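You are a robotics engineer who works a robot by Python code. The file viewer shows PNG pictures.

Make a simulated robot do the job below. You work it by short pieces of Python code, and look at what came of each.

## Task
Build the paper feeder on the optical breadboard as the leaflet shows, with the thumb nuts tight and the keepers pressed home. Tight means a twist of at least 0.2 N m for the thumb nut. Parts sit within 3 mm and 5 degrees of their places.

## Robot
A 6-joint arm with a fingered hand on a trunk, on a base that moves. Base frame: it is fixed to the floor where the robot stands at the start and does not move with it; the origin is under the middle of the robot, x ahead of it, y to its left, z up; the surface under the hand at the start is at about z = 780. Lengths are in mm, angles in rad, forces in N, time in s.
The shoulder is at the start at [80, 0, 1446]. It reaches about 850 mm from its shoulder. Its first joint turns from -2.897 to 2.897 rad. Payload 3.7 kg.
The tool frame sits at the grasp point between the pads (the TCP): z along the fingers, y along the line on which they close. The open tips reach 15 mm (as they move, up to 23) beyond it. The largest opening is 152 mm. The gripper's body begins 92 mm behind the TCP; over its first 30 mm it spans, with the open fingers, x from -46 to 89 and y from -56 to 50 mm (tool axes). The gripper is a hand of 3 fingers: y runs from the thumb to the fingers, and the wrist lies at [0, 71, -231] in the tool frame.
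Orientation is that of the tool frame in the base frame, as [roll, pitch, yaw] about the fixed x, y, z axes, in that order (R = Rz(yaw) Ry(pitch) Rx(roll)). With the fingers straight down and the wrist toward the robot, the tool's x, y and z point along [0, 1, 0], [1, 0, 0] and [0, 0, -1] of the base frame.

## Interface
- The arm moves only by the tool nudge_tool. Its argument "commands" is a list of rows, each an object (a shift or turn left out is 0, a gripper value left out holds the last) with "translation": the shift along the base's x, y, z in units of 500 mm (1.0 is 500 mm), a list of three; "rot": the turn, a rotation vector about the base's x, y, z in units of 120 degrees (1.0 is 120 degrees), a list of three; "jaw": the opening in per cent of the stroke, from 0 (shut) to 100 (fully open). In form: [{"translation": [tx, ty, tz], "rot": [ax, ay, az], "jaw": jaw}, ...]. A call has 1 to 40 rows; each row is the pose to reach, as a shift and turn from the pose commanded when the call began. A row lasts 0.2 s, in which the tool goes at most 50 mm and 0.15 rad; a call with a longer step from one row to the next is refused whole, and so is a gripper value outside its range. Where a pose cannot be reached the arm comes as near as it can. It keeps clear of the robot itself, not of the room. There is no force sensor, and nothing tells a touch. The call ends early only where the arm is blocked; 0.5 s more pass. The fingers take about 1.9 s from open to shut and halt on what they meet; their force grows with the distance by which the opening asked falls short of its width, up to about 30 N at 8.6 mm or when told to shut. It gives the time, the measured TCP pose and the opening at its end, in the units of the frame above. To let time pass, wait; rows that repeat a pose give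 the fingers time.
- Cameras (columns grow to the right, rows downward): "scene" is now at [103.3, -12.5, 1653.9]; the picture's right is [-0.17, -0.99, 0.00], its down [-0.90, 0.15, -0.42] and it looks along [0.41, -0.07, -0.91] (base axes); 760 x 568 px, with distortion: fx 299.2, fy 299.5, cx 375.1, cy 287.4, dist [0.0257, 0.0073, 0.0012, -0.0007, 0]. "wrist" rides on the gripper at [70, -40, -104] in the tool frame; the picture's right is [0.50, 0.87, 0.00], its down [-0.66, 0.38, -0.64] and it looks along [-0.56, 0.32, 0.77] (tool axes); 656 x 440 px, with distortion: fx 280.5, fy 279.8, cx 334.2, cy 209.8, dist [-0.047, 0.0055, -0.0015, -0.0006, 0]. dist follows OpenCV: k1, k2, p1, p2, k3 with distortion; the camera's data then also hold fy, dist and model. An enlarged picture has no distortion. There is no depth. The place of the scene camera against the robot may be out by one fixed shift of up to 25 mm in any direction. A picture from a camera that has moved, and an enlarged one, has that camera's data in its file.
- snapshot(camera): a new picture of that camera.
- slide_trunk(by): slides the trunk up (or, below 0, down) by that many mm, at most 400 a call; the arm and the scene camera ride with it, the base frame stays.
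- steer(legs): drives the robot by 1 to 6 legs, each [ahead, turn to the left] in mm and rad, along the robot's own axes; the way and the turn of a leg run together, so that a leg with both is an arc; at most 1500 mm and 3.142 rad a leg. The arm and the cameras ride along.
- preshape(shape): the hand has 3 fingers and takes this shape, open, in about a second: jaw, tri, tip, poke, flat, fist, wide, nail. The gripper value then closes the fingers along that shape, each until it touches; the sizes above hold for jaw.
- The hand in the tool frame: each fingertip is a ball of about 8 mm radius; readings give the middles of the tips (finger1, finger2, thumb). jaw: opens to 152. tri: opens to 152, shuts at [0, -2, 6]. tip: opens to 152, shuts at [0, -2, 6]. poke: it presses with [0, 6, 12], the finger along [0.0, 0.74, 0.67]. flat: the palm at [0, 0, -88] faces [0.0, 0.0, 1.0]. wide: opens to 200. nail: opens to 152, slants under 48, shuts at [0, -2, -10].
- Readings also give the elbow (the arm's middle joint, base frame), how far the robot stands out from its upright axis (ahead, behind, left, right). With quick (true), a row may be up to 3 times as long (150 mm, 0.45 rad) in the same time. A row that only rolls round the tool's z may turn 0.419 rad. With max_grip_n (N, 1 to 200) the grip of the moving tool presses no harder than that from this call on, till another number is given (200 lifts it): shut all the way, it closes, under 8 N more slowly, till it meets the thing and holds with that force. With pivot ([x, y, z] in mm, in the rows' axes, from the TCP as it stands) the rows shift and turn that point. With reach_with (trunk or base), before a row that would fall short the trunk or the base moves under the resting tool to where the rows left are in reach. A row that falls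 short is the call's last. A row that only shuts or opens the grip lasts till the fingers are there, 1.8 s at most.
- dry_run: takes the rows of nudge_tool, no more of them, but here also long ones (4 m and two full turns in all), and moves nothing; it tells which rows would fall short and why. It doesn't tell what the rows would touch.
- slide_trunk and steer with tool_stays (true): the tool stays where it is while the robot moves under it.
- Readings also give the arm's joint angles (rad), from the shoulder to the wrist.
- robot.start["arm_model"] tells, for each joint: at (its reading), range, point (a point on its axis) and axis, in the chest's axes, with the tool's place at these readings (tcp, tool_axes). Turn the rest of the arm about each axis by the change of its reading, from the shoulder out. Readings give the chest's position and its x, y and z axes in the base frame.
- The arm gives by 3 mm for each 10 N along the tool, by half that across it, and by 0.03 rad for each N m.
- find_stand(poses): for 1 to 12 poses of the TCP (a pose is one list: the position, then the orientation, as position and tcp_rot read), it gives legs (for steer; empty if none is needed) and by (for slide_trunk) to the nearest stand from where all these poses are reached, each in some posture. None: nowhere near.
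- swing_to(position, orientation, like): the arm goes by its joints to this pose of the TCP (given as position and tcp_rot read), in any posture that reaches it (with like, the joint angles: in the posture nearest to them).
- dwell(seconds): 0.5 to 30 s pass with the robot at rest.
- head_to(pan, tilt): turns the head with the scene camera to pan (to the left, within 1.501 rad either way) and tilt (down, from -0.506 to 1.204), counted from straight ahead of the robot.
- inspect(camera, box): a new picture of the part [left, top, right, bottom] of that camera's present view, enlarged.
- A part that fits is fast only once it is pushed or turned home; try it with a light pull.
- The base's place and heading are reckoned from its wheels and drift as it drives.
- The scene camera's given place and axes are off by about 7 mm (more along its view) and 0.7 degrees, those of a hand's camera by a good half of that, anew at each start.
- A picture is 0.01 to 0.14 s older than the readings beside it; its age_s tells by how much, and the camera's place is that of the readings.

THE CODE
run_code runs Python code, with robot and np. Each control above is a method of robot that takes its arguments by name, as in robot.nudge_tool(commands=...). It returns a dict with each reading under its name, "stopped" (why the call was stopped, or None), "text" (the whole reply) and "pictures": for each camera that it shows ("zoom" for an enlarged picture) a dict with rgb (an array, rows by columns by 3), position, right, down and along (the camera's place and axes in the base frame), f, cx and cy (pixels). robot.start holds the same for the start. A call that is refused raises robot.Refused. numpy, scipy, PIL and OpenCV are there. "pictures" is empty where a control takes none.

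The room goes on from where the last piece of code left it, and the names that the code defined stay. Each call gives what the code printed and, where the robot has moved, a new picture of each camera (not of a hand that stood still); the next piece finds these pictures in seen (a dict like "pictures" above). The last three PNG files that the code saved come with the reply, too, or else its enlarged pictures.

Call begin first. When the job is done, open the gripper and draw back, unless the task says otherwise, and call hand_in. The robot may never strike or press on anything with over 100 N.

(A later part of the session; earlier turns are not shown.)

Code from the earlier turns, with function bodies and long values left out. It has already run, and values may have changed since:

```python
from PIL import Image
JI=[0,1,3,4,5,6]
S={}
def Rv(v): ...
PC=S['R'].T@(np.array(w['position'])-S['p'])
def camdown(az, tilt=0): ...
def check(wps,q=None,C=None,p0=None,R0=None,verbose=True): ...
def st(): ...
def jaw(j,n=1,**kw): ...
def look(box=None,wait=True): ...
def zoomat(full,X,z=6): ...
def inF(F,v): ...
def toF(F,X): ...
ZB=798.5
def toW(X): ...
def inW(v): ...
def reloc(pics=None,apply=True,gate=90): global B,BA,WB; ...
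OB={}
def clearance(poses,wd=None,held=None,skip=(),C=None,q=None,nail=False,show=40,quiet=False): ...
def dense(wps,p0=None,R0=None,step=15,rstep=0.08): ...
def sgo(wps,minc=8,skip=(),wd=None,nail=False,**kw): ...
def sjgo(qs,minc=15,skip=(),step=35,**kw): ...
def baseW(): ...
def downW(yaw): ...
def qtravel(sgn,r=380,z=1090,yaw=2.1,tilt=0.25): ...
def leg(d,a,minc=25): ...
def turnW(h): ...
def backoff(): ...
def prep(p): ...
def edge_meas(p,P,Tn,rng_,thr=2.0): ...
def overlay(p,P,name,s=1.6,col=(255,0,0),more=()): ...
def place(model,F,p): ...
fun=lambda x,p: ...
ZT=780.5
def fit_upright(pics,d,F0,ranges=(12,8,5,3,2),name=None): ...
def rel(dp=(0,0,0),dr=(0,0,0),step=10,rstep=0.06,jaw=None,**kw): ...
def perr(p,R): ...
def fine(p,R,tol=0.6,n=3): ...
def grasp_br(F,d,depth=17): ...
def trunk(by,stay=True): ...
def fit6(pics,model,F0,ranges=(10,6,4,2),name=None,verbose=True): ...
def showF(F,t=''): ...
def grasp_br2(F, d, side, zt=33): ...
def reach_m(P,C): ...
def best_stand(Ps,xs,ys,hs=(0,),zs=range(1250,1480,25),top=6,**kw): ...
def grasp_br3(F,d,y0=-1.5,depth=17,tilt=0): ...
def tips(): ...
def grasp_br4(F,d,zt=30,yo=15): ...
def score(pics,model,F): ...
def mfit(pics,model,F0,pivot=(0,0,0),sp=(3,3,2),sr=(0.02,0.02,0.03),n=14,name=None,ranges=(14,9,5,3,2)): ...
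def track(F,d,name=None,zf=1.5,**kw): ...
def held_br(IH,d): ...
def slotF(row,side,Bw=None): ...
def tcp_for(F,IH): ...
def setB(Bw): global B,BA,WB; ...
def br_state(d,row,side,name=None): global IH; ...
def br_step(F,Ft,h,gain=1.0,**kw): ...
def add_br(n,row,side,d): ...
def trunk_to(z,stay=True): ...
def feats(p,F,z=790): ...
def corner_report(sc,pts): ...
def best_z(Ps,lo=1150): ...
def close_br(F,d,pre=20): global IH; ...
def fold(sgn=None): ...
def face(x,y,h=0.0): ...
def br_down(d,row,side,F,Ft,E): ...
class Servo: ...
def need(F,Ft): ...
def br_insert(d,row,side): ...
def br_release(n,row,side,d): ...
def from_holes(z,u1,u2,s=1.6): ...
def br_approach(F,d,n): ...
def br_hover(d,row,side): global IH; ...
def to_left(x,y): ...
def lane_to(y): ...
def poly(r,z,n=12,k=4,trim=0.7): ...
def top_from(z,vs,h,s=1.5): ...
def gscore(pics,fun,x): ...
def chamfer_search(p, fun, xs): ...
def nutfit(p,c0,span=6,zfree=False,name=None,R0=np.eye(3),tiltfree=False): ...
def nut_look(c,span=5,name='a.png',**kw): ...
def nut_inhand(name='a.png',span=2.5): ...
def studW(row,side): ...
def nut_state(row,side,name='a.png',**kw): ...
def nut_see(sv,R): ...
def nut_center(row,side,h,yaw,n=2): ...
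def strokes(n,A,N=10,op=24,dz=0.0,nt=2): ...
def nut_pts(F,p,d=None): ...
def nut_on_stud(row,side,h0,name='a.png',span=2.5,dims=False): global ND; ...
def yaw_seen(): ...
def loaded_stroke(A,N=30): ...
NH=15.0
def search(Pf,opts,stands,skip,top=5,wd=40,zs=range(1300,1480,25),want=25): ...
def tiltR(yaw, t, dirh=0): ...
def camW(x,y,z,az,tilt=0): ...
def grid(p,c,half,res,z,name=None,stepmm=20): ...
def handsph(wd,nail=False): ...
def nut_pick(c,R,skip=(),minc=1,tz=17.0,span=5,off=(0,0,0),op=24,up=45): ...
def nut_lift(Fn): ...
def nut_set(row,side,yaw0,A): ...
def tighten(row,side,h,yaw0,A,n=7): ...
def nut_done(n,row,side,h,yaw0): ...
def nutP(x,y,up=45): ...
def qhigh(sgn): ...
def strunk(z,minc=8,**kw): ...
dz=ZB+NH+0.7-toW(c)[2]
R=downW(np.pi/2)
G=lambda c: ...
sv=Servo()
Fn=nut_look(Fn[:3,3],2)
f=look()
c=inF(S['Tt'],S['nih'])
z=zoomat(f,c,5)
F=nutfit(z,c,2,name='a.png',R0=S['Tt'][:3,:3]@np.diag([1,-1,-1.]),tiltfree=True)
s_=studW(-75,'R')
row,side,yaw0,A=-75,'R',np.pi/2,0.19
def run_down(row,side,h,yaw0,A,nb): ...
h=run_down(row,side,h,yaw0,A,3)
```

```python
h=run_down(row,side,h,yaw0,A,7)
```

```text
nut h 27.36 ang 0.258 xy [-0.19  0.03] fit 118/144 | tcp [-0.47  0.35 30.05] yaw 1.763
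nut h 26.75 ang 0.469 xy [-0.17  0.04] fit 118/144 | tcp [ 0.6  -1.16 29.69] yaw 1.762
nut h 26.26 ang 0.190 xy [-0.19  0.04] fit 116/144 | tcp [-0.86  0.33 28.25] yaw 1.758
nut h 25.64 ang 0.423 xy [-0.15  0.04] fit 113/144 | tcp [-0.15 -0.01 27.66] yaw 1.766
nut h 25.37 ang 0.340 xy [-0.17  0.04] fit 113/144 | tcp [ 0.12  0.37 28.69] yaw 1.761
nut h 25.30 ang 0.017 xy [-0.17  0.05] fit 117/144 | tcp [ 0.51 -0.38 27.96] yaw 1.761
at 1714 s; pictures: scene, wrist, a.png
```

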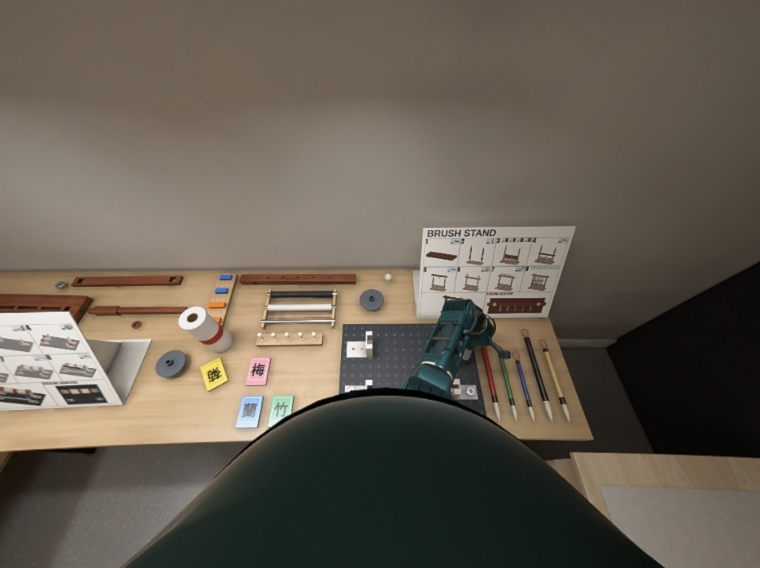

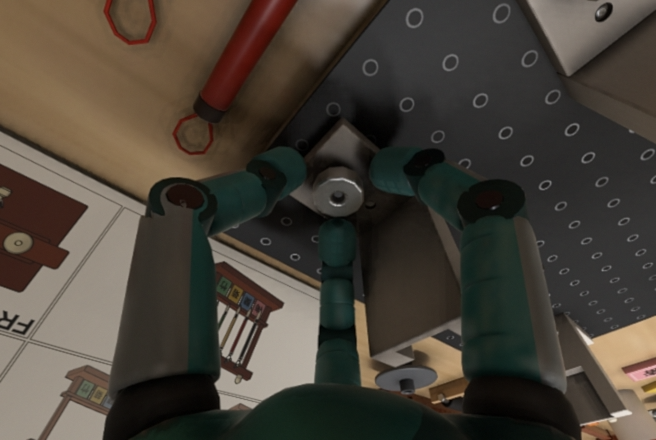

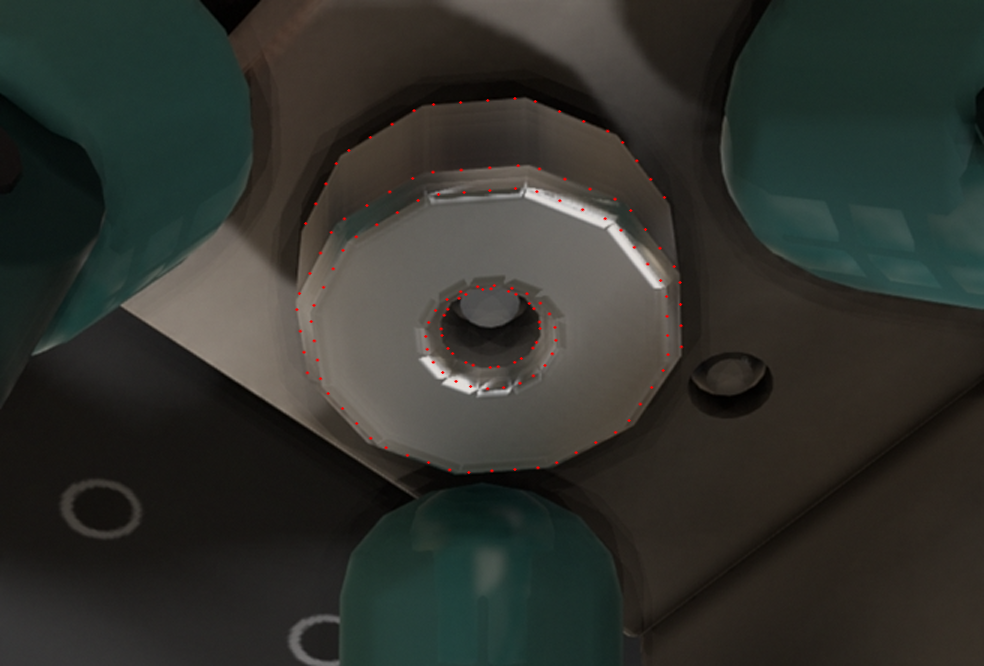

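```python
h=tighten(row,side,h,yaw0,0.21,n=8)
```

```text
nut h 25.31 ang 0.017 xy [-0.18  0.06] fit 115/144 | tcp [-0.17 -0.39 28.41] yaw 1.778
twist given back 0.0104 rad -> 0.35 N m [[15.6, 8.5, 5.7], [-15.7, 9.2, 5.0], [-0.3, -16.1, 5.2]]
nut h 25.30 ang 0.247 xy [-0.18  0.03] fit 113/144 | tcp [-0.19  0.09 27.29] yaw 1.778
   gained 0.294
twist given back 0.0092 rad -> 0.31 N m [[15.6, 8.2, 4.7], [-14.3, 8.5, 5.2], [0.4, -18.0, 5.5]]
nut h 25.28 ang 0.035 xy [-0.23  0.03] fit 116/144 | tcp [-0.69  0.38 27.28] yaw 1.782
   gained 0.212
twist given back 0.0102 rad -> 0.34 N m [[15.2, 8.6, 5.6], [-16.1, 9.2, 5.2], [0.2, -16.9, 5.2]]
nut h 25.26 ang 0.349 xy [-0.19  0.04] fit 112/144 | tcp [-0.48  0.78 27.01] yaw 1.777
   gained 0.210
twist given back 0.0118 rad -> 0.39 N m [[14.0, 8.3, 5.3], [-15.7, 8.5, 6.1], [0.5, -18.6, 6.5]]
nut h 25.43 ang 0.224 xy [-0.28 -0.05] fit 116/144 | tcp [ 0.18 -0.32 27.53] yaw 1.781
   gained 0.125
twist given back 0.0122 rad -> 0.41 N m [[16.2, 8.1, 5.9], [-13.7, 8.3, 5.1], [0.5, -18.5, 5.4]]
nut h 25.23 ang 0.091 xy [-0.17  0.04] fit 121/144 | tcp [ 0.05  0.1  27.16] yaw 1.781
   gained 0.133
twist given back 0.0109 rad -> 0.36 N m [[15.1, 9.7, 6.5], [-16.3, 9.4, 6.0], [0.0, -18.0, 5.7]]
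nut h 25.18 ang 0.520 xy [-0.17  0.07] fit 118/144 | tcp [ 0.03  0.8  28.07] yaw 1.780
   gained 0.095
twist given back 0.0144 rad -> 0.48 N m [[14.1, 8.1, 4.9], [-15.2, 9.3, 5.0], [0.4, -19.0, 4.8]]
nut h 25.24 ang 0.390 xy [-0.17  0.05] fit 112/144 | tcp [ 0.22  0.42 27.95] yaw 1.779
   gained 0.130
twist given back 0.0099 rad -> 0.33 N m [[14.6, 9.6, 5.2], [-15.0, 8.9, 5.0], [0.4, -17.8, 4.9]]
nut h 25.28 ang 0.317 xy [-0.19  0.03] fit 118/148 | tcp [ 0.62  0.16 27.27] yaw 1.779
   gained 0.073
at 1771 s; pictures: scene, wrist, a.png
```

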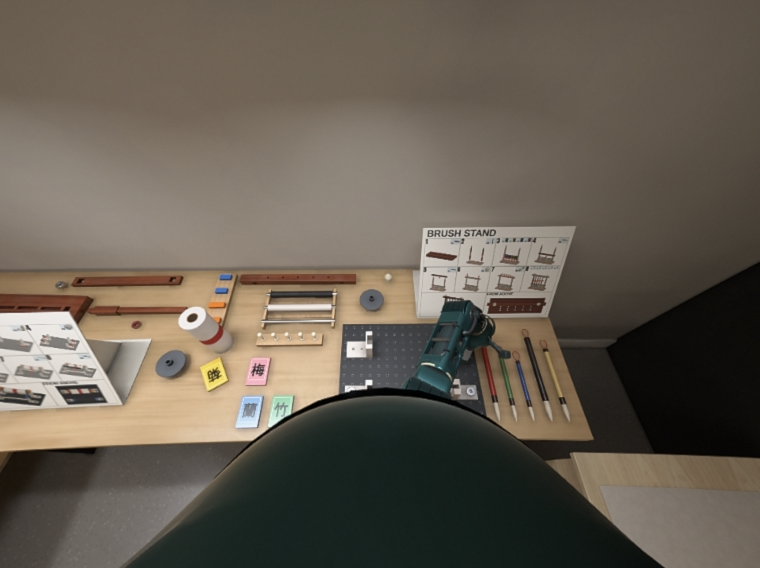

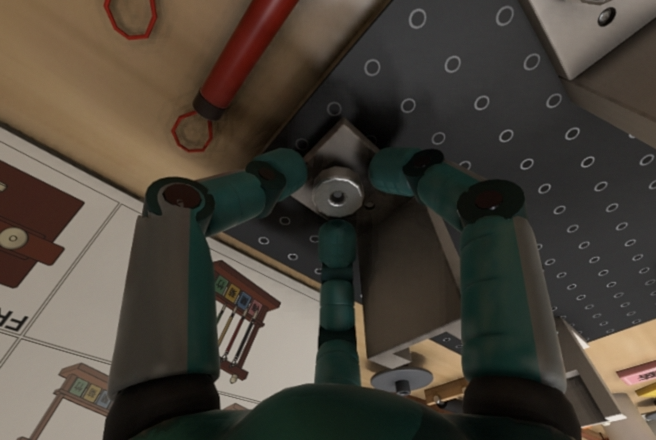

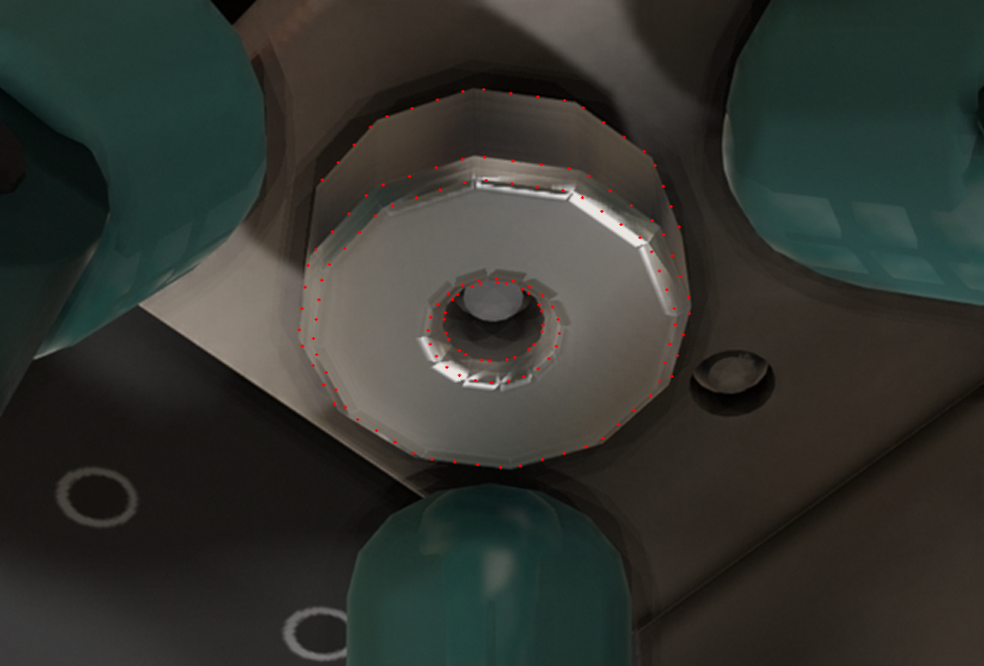

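```python
h=tighten(row,side,h,yaw0,0.21,n=4)
nut_done('TR',row,side,h,yaw0)
```

```text
nut h 25.30 ang 0.317 xy [-0.2   0.01] fit 116/148 | tcp [-0.3  -0.01 27.  ] yaw 1.785
twist given back 0.0098 rad -> 0.33 N m [[13.9, 8.3, 6.2], [-16.2, 9.8, 4.7], [-0.5, -17.8, 5.6]]
nut h 25.26 ang 0.312 xy [-0.18  0.  ] fit 115/148 | tcp [ 0.32 -0.51 28.25] yaw 1.783
   gained 0.005
twist given back 0.0102 rad -> 0.34 N m [[14.6, 9.3, 5.1], [-14.4, 8.7, 6.6], [-0.2, -18.1, 5.3]]
nut h 25.32 ang 0.311 xy [-0.22  0.01] fit 120/148 | tcp [-0.32 -0.05 28.69] yaw 1.783
   gained 0.001
clear: TR 12(f11@0), board 28(f20@0)
at 1792 s; pictures: scene, wrist, a.png
```

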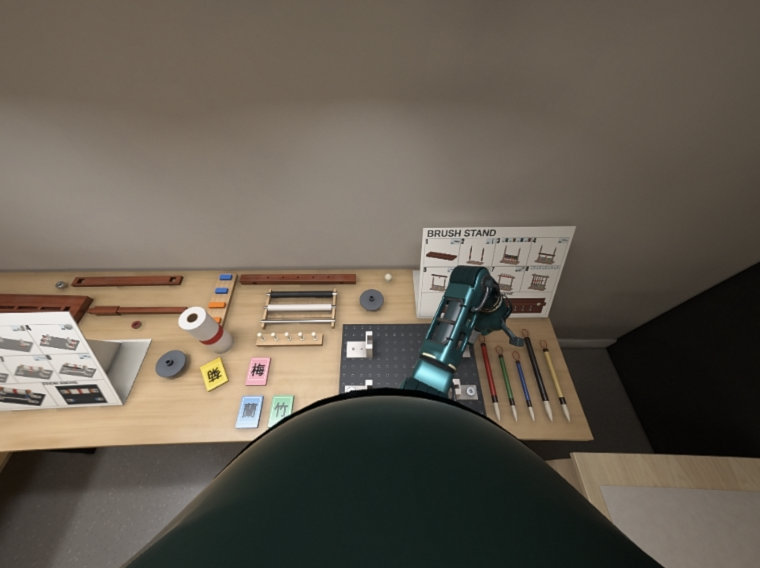

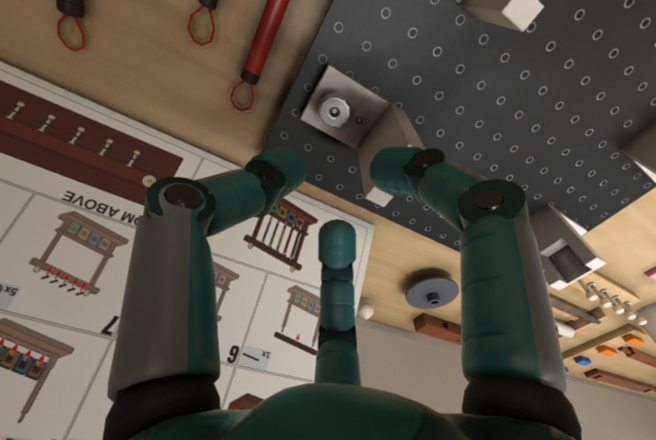

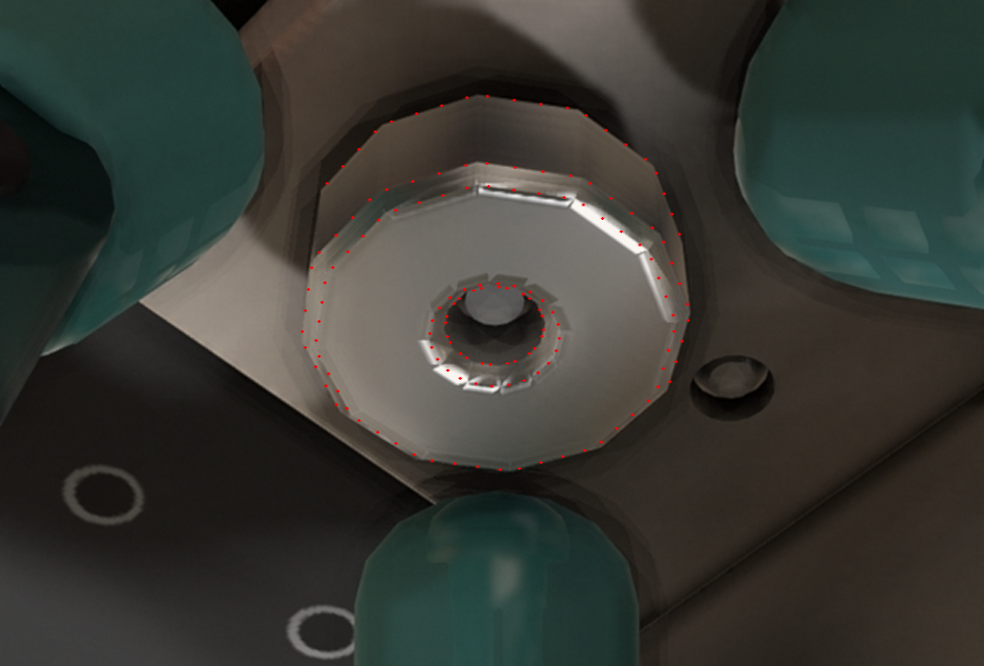

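```python
sgo([(inW([-150,-250,1020]),downW(1.8))]); fold(1); backoff(); lane_to(860); turnW(0.2); reloc(); print(baseW())
```

```text
clear: 
clear: 
reloc: 278 of 1159, turn 0.0102, shift [ 15.43 -24.32] at [-87. 421.] spread [148. 366.]
[-608.9   856.95    0.27]
at 1810 s; pictures: scene, wrist
```

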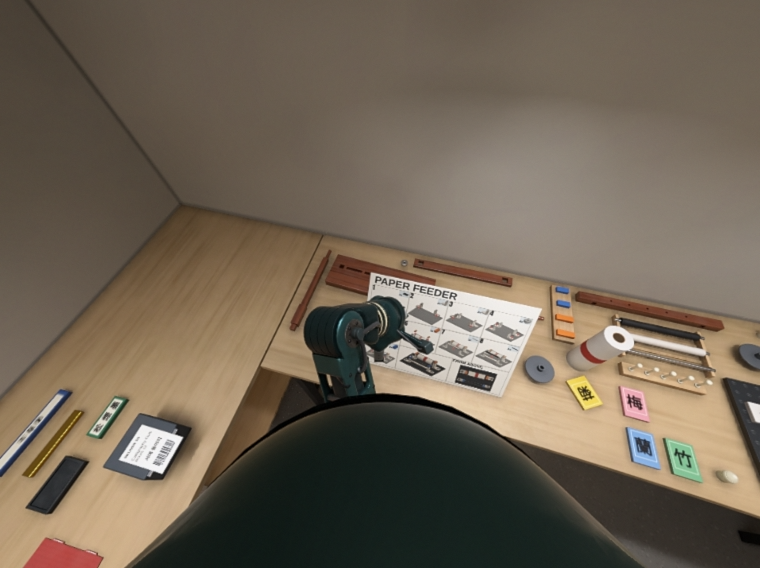

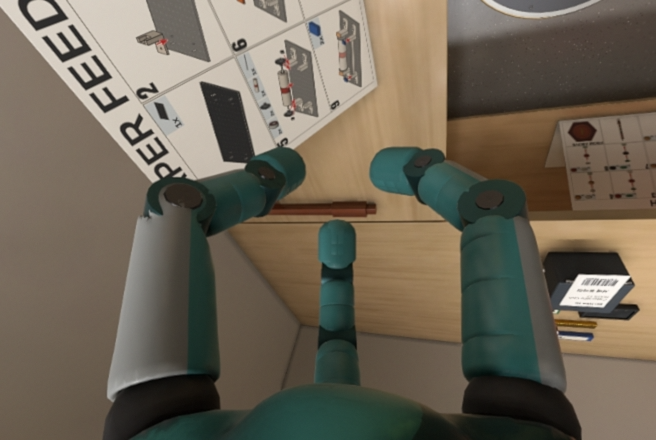

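```python
sjgo([qhigh(1)]); turnW(0.25); leg(200,0); reloc(); b=baseW(); print(b)
hh=np.arctan2(940-b[1],-285-b[0]); print(hh); turnW(np.clip(hh,0.1,0.35)); b=baseW(); leg((-288-b[0])/np.cos(b[2]),0); reloc(); print(baseW())
```

```text
clear: 
reloc: 273 of 864, turn 0.0021, shift [-6.48  0.93] at [-60. 532.] spread [140. 379.]
[-416.41  903.56    0.24]
0.270541140901867
reloc: 127 of 567, turn 0.0031, shift [-5.86 -0.56] at [ 43. 738.] spread [131. 358.]
[-287.43  939.83    0.27]
at 1818 s; pictures: scene, wrist
```

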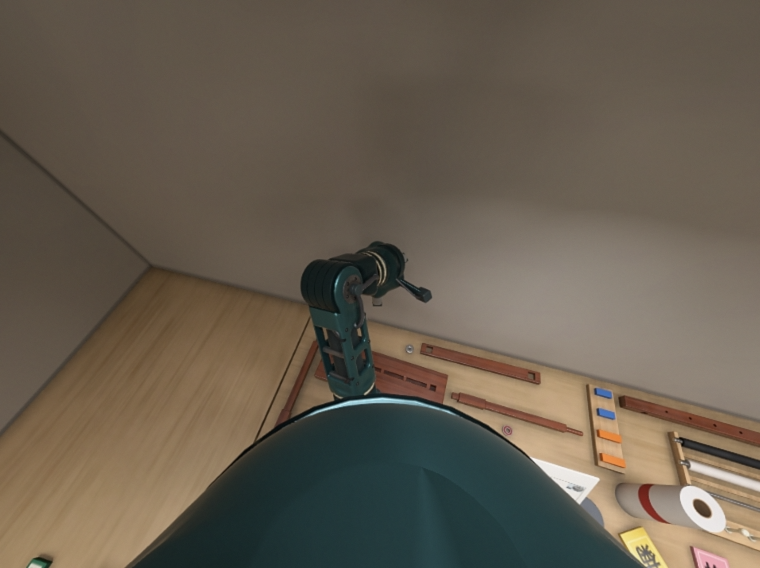

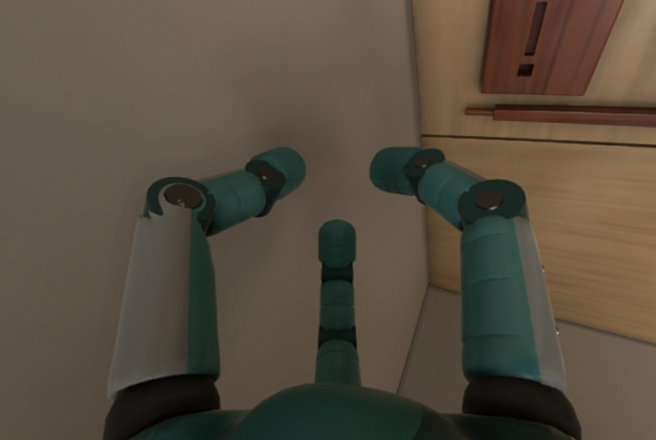

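```python
b=baseW()
res=search(nutP(175,968),[(y,t) for y in np.arange(0.9,2.8,0.1) for t in (0,0.05,0.1,0.15)],[tuple(b)],skip=['nut2','table'],wd=35,top=10,zs=range(1400,1480,19))
st()
```

```text
m 0.29 c 10 [1.   0.15] [-287.43  939.83    0.27] 1476  clear: wall 10(fore@0), bar2 10(th0@0), plate 11(th1@0)
m 0.33 c 7 [1.1  0.15] [-287.43  939.83    0.27] 1476  clear: bar2 7(th0@0), plate 9(f11@0), wall 10(f22@0), leaf1 23(fore@1)
m 0.37 c 4 [1.2  0.15] [-287.43  939.83    0.27] 1476  clear: bar2 4(th0@0), plate 6(f11@0), wall 11(f22@0), leaf1 18(fore@1)
m 0.22 c 7 [1.   0.15] [-287.43  939.83    0.27] 1457  clear: leaf1 7(fore@1), wall 10(fore@0), bar2 10(th0@0), plate 11(th1@0)
m 0.26 c 5 [1.1  0.15] [-287.43  939.83    0.27] 1457  clear: leaf1 5(fore@1), bar2 7(th0@0), plate 9(f11@0), wall 10(f22@0)
m 0.41 c 1 [1.3  0.15] [-287.43  939.83    0.27] 1476  clear: bar2 1(th0@0), plate 3(f11@0), wall 12(f22@0), leaf1 13(fore@1)
m 0.28 c 4 [1.2 0.1] [-287.43  939.83    0.27] 1476  clear: bar2 4(th0@0), plate 8(f11@0), wall 8(f22@0)
m 0.28 c 4 [1.2 0.1] [-287.43  939.83    0.27] 1457  clear: bar2 4(th0@0), leaf1 7(fore@1), plate 8(f11@0), wall 8(f22@0)
m 0.26 c 4 [0.9  0.15] [-287.43  939.83    0.27] 1476  clear: wall 4(fore@0), plate 8(th1@0), bar2 12(th0@0)
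m 0.24 c 4 [1.1 0.1] [-287.43  939.83    0.27] 1457  clear: wall 4(fore@0), bar2 7(th0@0), leaf1 10(fore@1), plate 11(f11@0)
p [ 840.4  525.5 1157.5] z [ 0.48  0.05 -0.88] yawY 2.125 w 35.9 q [-0.24  0.17  2.4  -0.77 -1.74 -2.17] base [365.7  482.2    0.08] chest z 1473 t 1817.9
at 1818 s; pictures: none, as the robot has not moved
```

```python
print(toW(S['p']))
wps=[(inW([150,990,1080]),tiltR(1.6,.35)),(inW([160,975,980]),tiltR(1.25,.22)),(inW([168,968,880]),tiltR(1.05,.15))]
check(wps); clearance(dense(wps))
```

```text
[ 173.3  1071.03 1157.5 ]
wp [ 802.  450. 1080.] q [-0.07  0.14  2.19 -0.91 -2.05 -1.69] marg -0.04 elbow [ 525.  504. 1140.] wrist [ 736.  535. 1296.]
wp [809. 434. 980.] q [ 0.04  0.18  1.78 -0.72 -2.05 -1.26] marg -0.05 elbow [ 539.  495. 1143.] wrist [ 794.  505. 1210.]
wp [816. 425. 880.] q [ 0.1   0.27  1.29 -0.56 -1.86 -0.9 ] marg -0.02 elbow [ 567.  489. 1153.] wrist [ 828.  485. 1113.]
margin -0.05 jump 0.08
clear: leaf1 16(fore@21), wall 16(f22@23)
at 1818 s; pictures: none, as the robot has not moved
```

```python
def bestwp(xs,y,z,yaws,ts,want=15):
    out=[]
    for x in xs:
        for yw in yaws:
            for t in ts:
                P=(inW([x,y,z]),tiltR(yw,t)); m,q=reach_m(P,S['C'])
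                if m>0.03:
                    c=clearance([P],quiet=True,held=S.get('held')); out.append((min(c,want)/want+min(m,0.2),m,c,x,yw,t))
    out.sort(reverse=True); print(z,[np.round(o[1:],2).tolist() for o in out[:4]]); return out
for z in (1100,1020,950,880,845): bestwp([120,140,160,175] if z>900 else [170,175],968,z,np.arange(1.0,2.2,0.15),np.arange(0.1,0.6,0.05))
```

```text
1100 [[0.29, 25.63, 175.0, 2.2, 0.3], [0.25, 31.87, 160.0, 2.2, 0.3], [0.25, 31.86, 175.0, 2.2, 0.35], [0.25, 26.83, 175.0, 2.05, 0.35]]
1020 [[0.3, 23.86, 175.0, 2.2, 0.1], [0.29, 24.78, 175.0, 2.05, 0.15], [0.27, 20.84, 175.0, 2.05, 0.1], [0.26, 28.07, 175.0, 2.2, 0.15]]
950 [[0.3, 15.22, 175.0, 1.9, 0.1], [0.29, 17.51, 175.0, 1.75, 0.1], [0.27, 15.08, 160.0, 1.75, 0.1], [0.24, 15.0, 175.0, 2.2, 0.1]]
880 [[0.19, 14.58, 170.0, 1.15, 0.15], [0.24, 13.51, 170.0, 1.3, 0.1], [0.16, 13.45, 170.0, 1.0, 0.2], [0.13, 13.67, 170.0, 1.0, 0.15]]
845 [[0.32, 13.84, 170.0, 1.15, 0.15], [0.26, 13.66, 170.0, 1.0, 0.15], [0.36, 13.51, 170.0, 1.3, 0.1], [0.29, 11.97, 175.0, 1.0, 0.2]]
at 1818 s; pictures: none, as the robot has not moved
```

```python
WD2=[(inW([170,975,1090]),tiltR(2.15,.3)),(inW([172,968,1020]),tiltR(2.05,.17)),(inW([170,968,950]),tiltR(1.7,.13)),(inW([168,968,885]),tiltR(1.2,.15)),(inW([169,968,850]),tiltR(1.05,.15))]
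check(WD2); sgo(WD2,minc=10)
f=look(); g=grid(f,(170,968),(70,70),0.2,ZT,'b.png',10)
Fn=nut_look(inW([175,968,ZT+NH]),9)
```

```text
wp [ 819.  432. 1090.] q [ 0.01  0.12  2.24 -0.74 -1.73 -2.16] marg 0.18 elbow [ 518.  496. 1138.] wrist [ 727.  510. 1299.]
wp [ 819.  425. 1020.] q [ 0.05  0.12  1.99 -0.71 -1.68 -2.02] marg 0.29 elbow [ 519.  493. 1138.] wrist [ 762.  500. 1242.]
wp [818. 425. 950.] q [ 0.05  0.16  1.68 -0.74 -1.74 -1.6 ] marg 0.27 elbow [ 531.  494. 1141.] wrist [ 793.  501. 1177.]
wp [816. 425. 885.] q [ 0.08  0.24  1.34 -0.62 -1.81 -1.04] marg 0.20 elbow [ 557.  491. 1149.] wrist [ 819.  492. 1117.]
wp [817. 425. 850.] q [ 0.1   0.29  1.13 -0.55 -1.75 -0.84] marg 0.21 elbow [ 575.  489. 1156.] wrist [ 829.  485. 1083.]
margin 0.18 jump 0.08
clear: leaf1 12(fore@22), wall 15(f22@27), plate 36(f10@27)
nut W [176.68 967.06 796.09] ang 0.373 tilt [-0. -0.] fit 122/148
at 1823 s; pictures: scene, wrist, b.png, a.png
```

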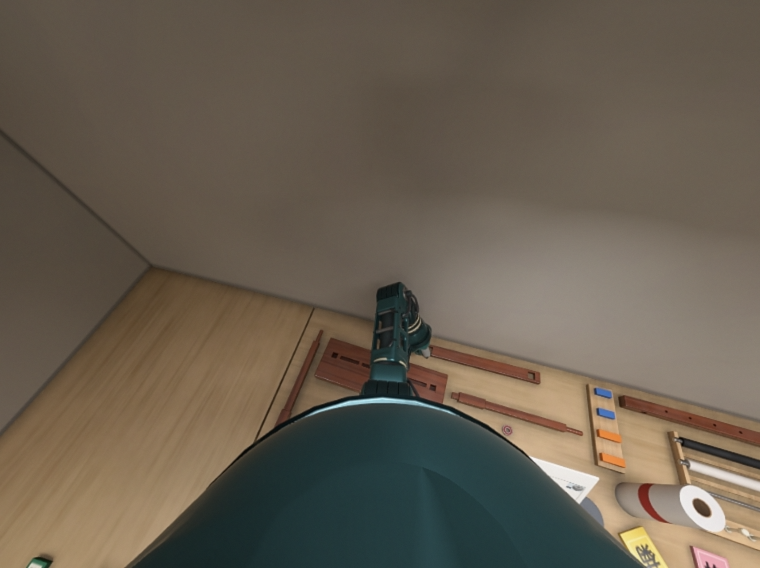

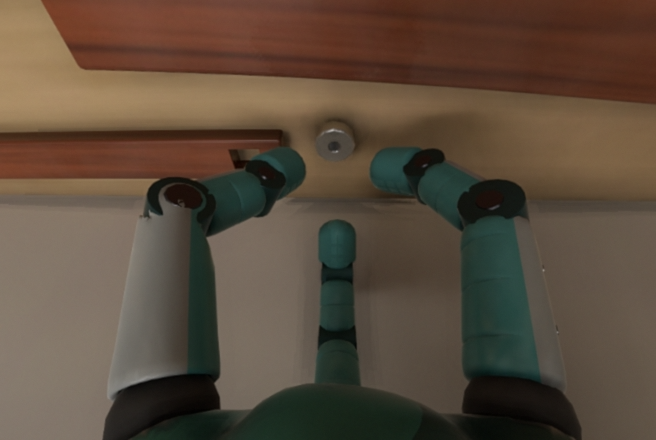

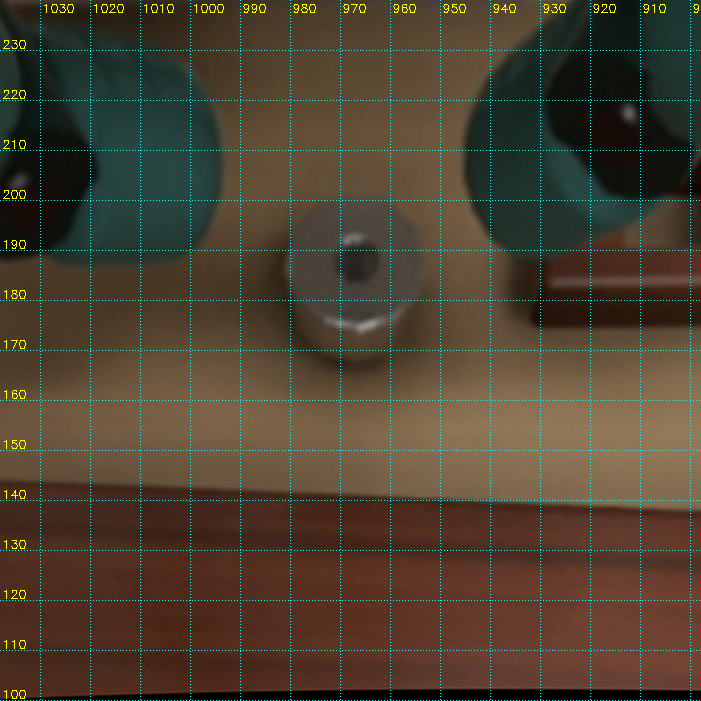

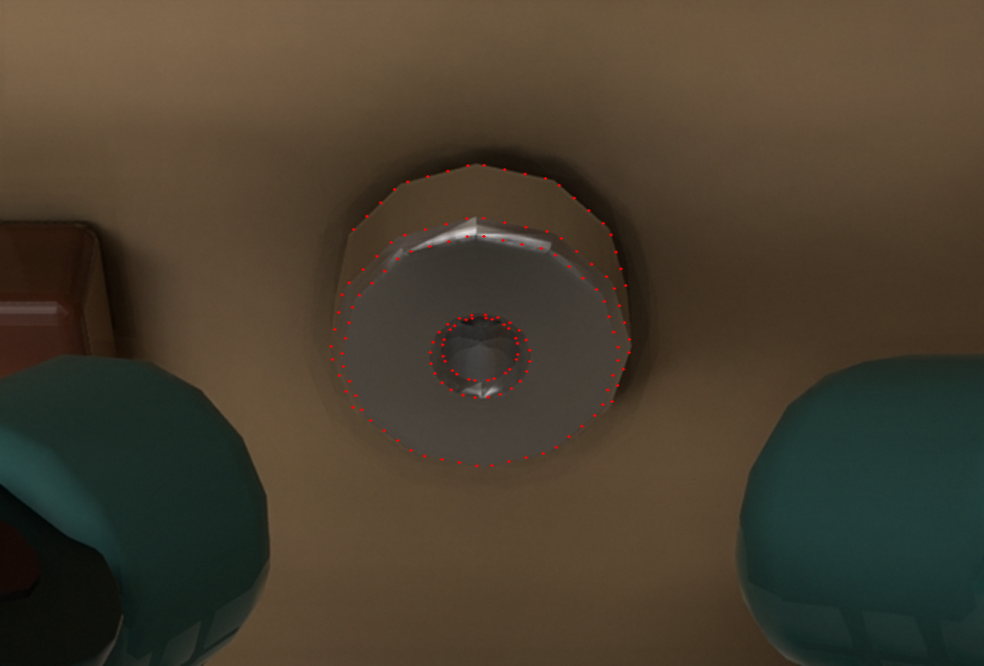

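```python
Fn=nut_pick(Fn[:3,3].copy(),tiltR(1.05,.15),skip=['nut2','table'],op=23,minc=3,up=40)
e=perr(Fn[:3,3]+[0,0,17-6-NH]-6*S['R'][:,2],S['R'])[0]
if np.linalg.norm(e)<2.0:
    nut_lift(Fn); OB.pop('nut2')
```

```text
clear: wall 9(f22@0), bar2 15(th0@2), plate 24(f10@2), leaf1 25(fore@0)
nut W [176.3  966.88 795.64] ang 0.373 tilt [-0.  0.] fit 120/144
nut W [176.71 967.19 795.66] ang 0.372 tilt [ 0. -0.] fit 126/147
nut W [176.46 967.5  795.65] ang 0.372 tilt [-0.  0.] fit 122/148
nut W [176.42 967.02 796.09] ang 0.371 tilt [ 0. -0.] fit 119/148
left [ 1.07  0.11 -0.41] [0.01 0.   0.  ]
20.4 [[16.3, 8.6, 4.9], [-18.4, 10.0, 6.2], [-0.5, -16.3, 6.4]]
20.4 [[16.3, 8.6, 4.9], [-18.4, 10.0, 6.2], [-0.5, -16.3, 6.4]]
nut W [176.   965.96 829.59] ang 0.036 tilt [ 0. -0.] fit 46/144
in hand [-1.48  2.12  2.21]
at 1833 s; pictures: scene, wrist, a.png
```

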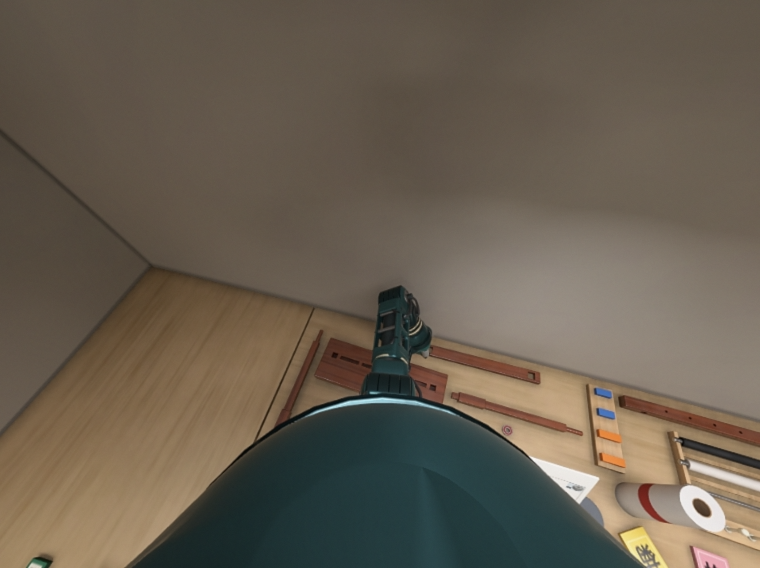

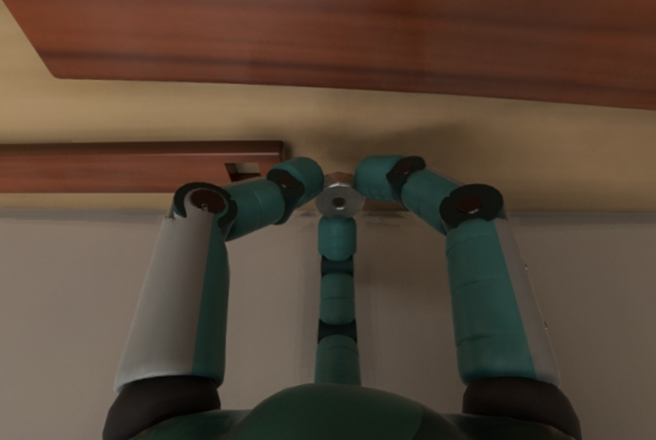

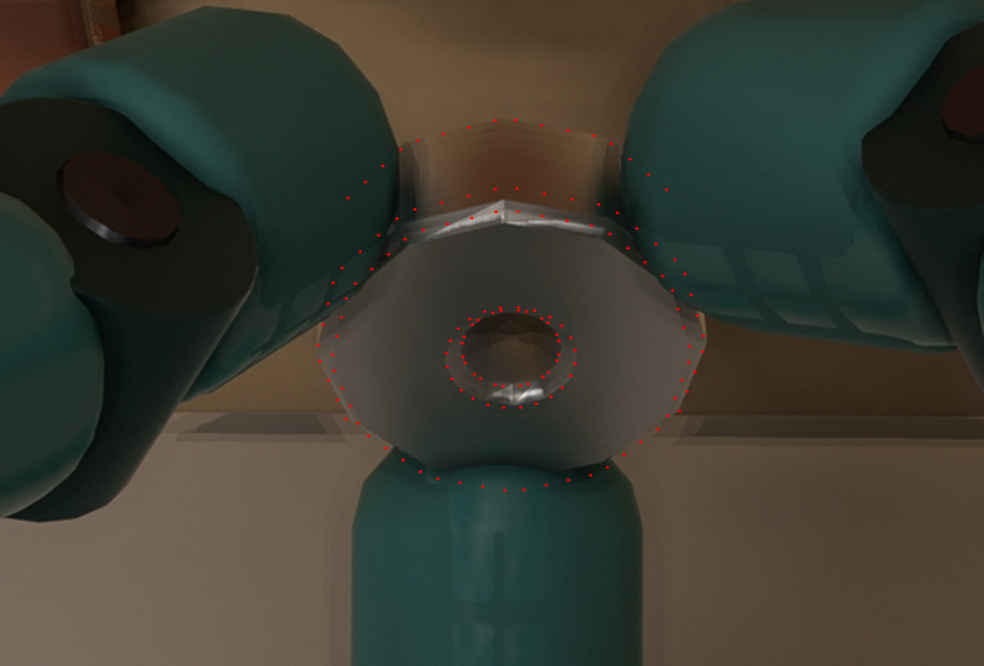

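```python
sgo(WD2[::-1],minc=6); sjgo([qhigh(1)]); backoff(); fold(-1); print(S['w'])
lane_to(-270); face(-520,-300); st()
```

```text
clear: leaf1 13(fore@6), wall 15(f22@0), bar2 34(th0@0), plate 34(f10@0), table 36(held@0)
clear: leaf1 28(fore@6)
clear: leaf1 -16(held@54), leaf1s 39(th0@44)
Traceback (most recent call last):
  File "code141", line 2, in <module>
    sgo(WD2[::-1],minc=6); sjgo([qhigh(1)]); backoff(); fold(-1); print(S['w'])
                                                        ~~~~^^^^
  File "code72", line 5, in fold
    sjgo([qtravel(sgn)] if sgn==cur else [qtravel(cur),QM,qtravel(sgn)],step=28)
    ~~~~^^^^^^^^^^^^^^^^^^^^^^^^^^^^^^^^^^^^^^^^^^^^^^^^^^^^^^^^^^^^^^^^^^^^^^^^
  File "code42", line 55, in sjgo
    if c<minc: raise Exception('too close')
               ^^^^^^^^^^^^^^^^^^^^^^^^^^^^
Exception: too close
at 1841 s; pictures: scene, wrist
```

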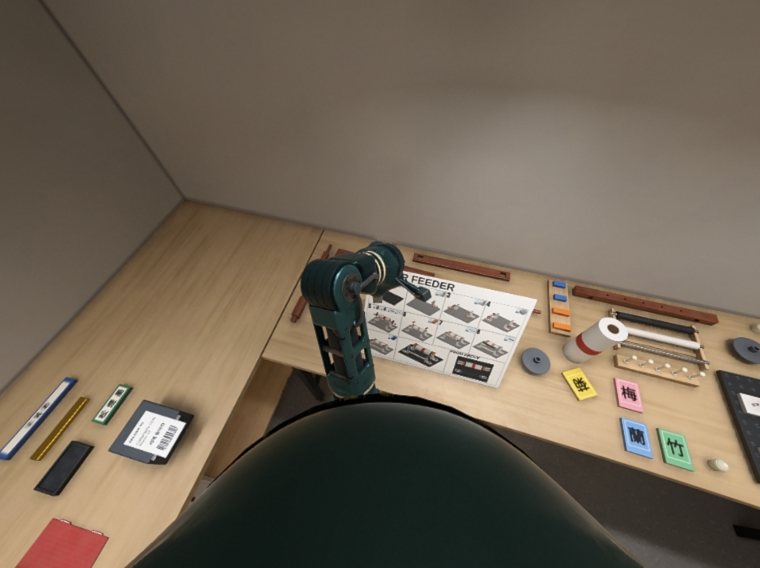

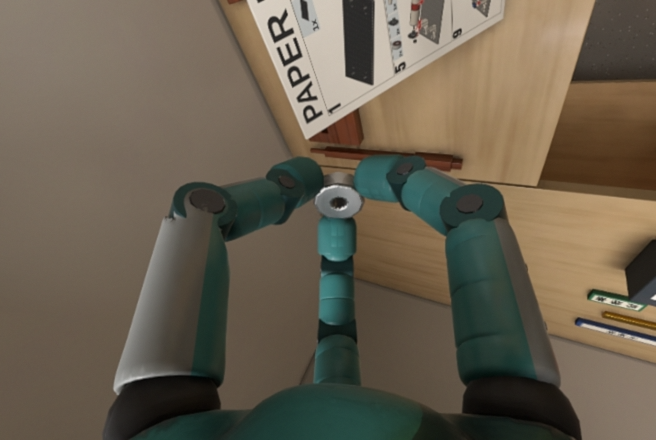

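```python
for c in [(-330,810,1080,0,1.0),(-330,810,1060,0,1.0),(-300,810,1100,0,0.9)]:
    try:
        P=camW(*c); print(c,toW(P[0]),reach_m(P,S['C'])); clearance([P],held=S['held'])
    except Exception as e: print(e)
import os; print([f for f in os.listdir('.') if f.endswith('.png')])
```

```text
(-330, 810, 1080, 0, 1.0) [-216.05  809.59 1013.56] (np.float64(-0.044495915778802436), array([ 1.15, -0.19,  0.  ,  1.14,  1.94, -1.79, -0.26]))
clear: 
(-330, 810, 1060, 0, 1.0) [-216.05  809.59  993.56] (np.float64(0.013485126682790977), array([ 1.15, -0.14,  0.  ,  0.97,  1.92, -1.83, -0.36]))
clear: 
(-300, 810, 1100, 0, 0.9) [-193.25  809.59 1022.52] (np.float64(-0.08281763692083641), array([ 1.07, -0.23,  0.  ,  1.32,  1.94, -1.61, -0.1 ]))
clear: 
['a.png', 'c.png', 'nail.png', 'tri.png', 'jaw.png', 'b.png', 'tip.png']
at 1841 s; pictures: none, as the robot has not moved
```

```python
def aimcam(cp,tgt,roll):
    # tool pose with the wrist camera at cp (W) looking at tgt (W), rolled about its axis
    cp=inW(cp); d=inW(tgt)-cp; d/=np.linalg.norm(d); az=np.arctan2(d[1],d[0]); tilt=np.arccos(-d[2])
    R=Rv(d*roll)@camdown(az,tilt); return (cp-R@PC,R)
def find_view(cps,tgt,rolls=np.arange(-np.pi,np.pi,0.2),sgn=None,top=5,want=30,C=None):
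    out=[]; C=S['C'] if C is None else C
    for cp in cps:
        for r_ in rolls:
            P=aimcam(cp,tgt,r_); m,q=reach_m(P,C)
            if m>0.08 and (sgn is None or sgn*q[6]<0):
                c=clearance([P],quiet=True,held=S.get('held'),C=C); out.append((min(c,want)/want+min(m,0.3)-0.05*np.abs(q-S['q']).max(),m,c,cp,r_,q))
    out.sort(key=lambda a:-a[0])
    for o in out[:top]: print('m %.2f c %.0f'%o[1:3],o[3],'roll %.1f'%o[4],o[5][JI])
    return out
o=find_view([(x,y,z) for x in (-360,-330,-300) for y in (760,810) for z in (1020,1060,1100)],(-160,800,885),sgn=1)
```

```text
m 0.18 c 32 (-300, 760, 1060) roll 2.9 [ 0.21  0.03  1.81 -0.89 -1.76 -1.68]
m 0.15 c 57 (-300, 760, 1100) roll 2.7 [ 0.13  0.    1.91 -1.03 -1.75 -1.86]
m 0.16 c 36 (-330, 760, 1020) roll -2.9 [ 0.49  0.02  1.84 -0.49 -1.85 -1.46]
m 0.15 c 52 (-300, 810, 1100) roll 2.3 [-0.07  0.04  1.73 -1.26 -1.85 -1.71]
m 0.17 c 29 (-300, 810, 1060) roll 2.3 [-0.08  0.02  1.61 -1.25 -1.79 -1.49]
at 1841 s; pictures: none, as the robot has not moved
```

```python
sjgo([qtravel(1),o[0][5]],minc=20)
f=look()
n_=np.array([0.47,0,0.88]); 
def leafpt(y,s): return inW(np.array([-141,y,922.5])+s*np.array([0.47,0,0.883]))
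ims=[]
for nm,y,s,zf in [('a.png',965,-5,4),('b.png',860,-5,4),('c.png',675,-95,3.2)]:
    z=zoomat(f,leafpt(y,s),zf); Image.fromarray(np.rot90(z['rgb'],2)).resize((1312,880),Image.LANCZOS).save(nm)
```

```text
clear: leaf1s 32(f21@24)
at 1844 s; pictures: scene, wrist, a.png, b.png, c.png
```

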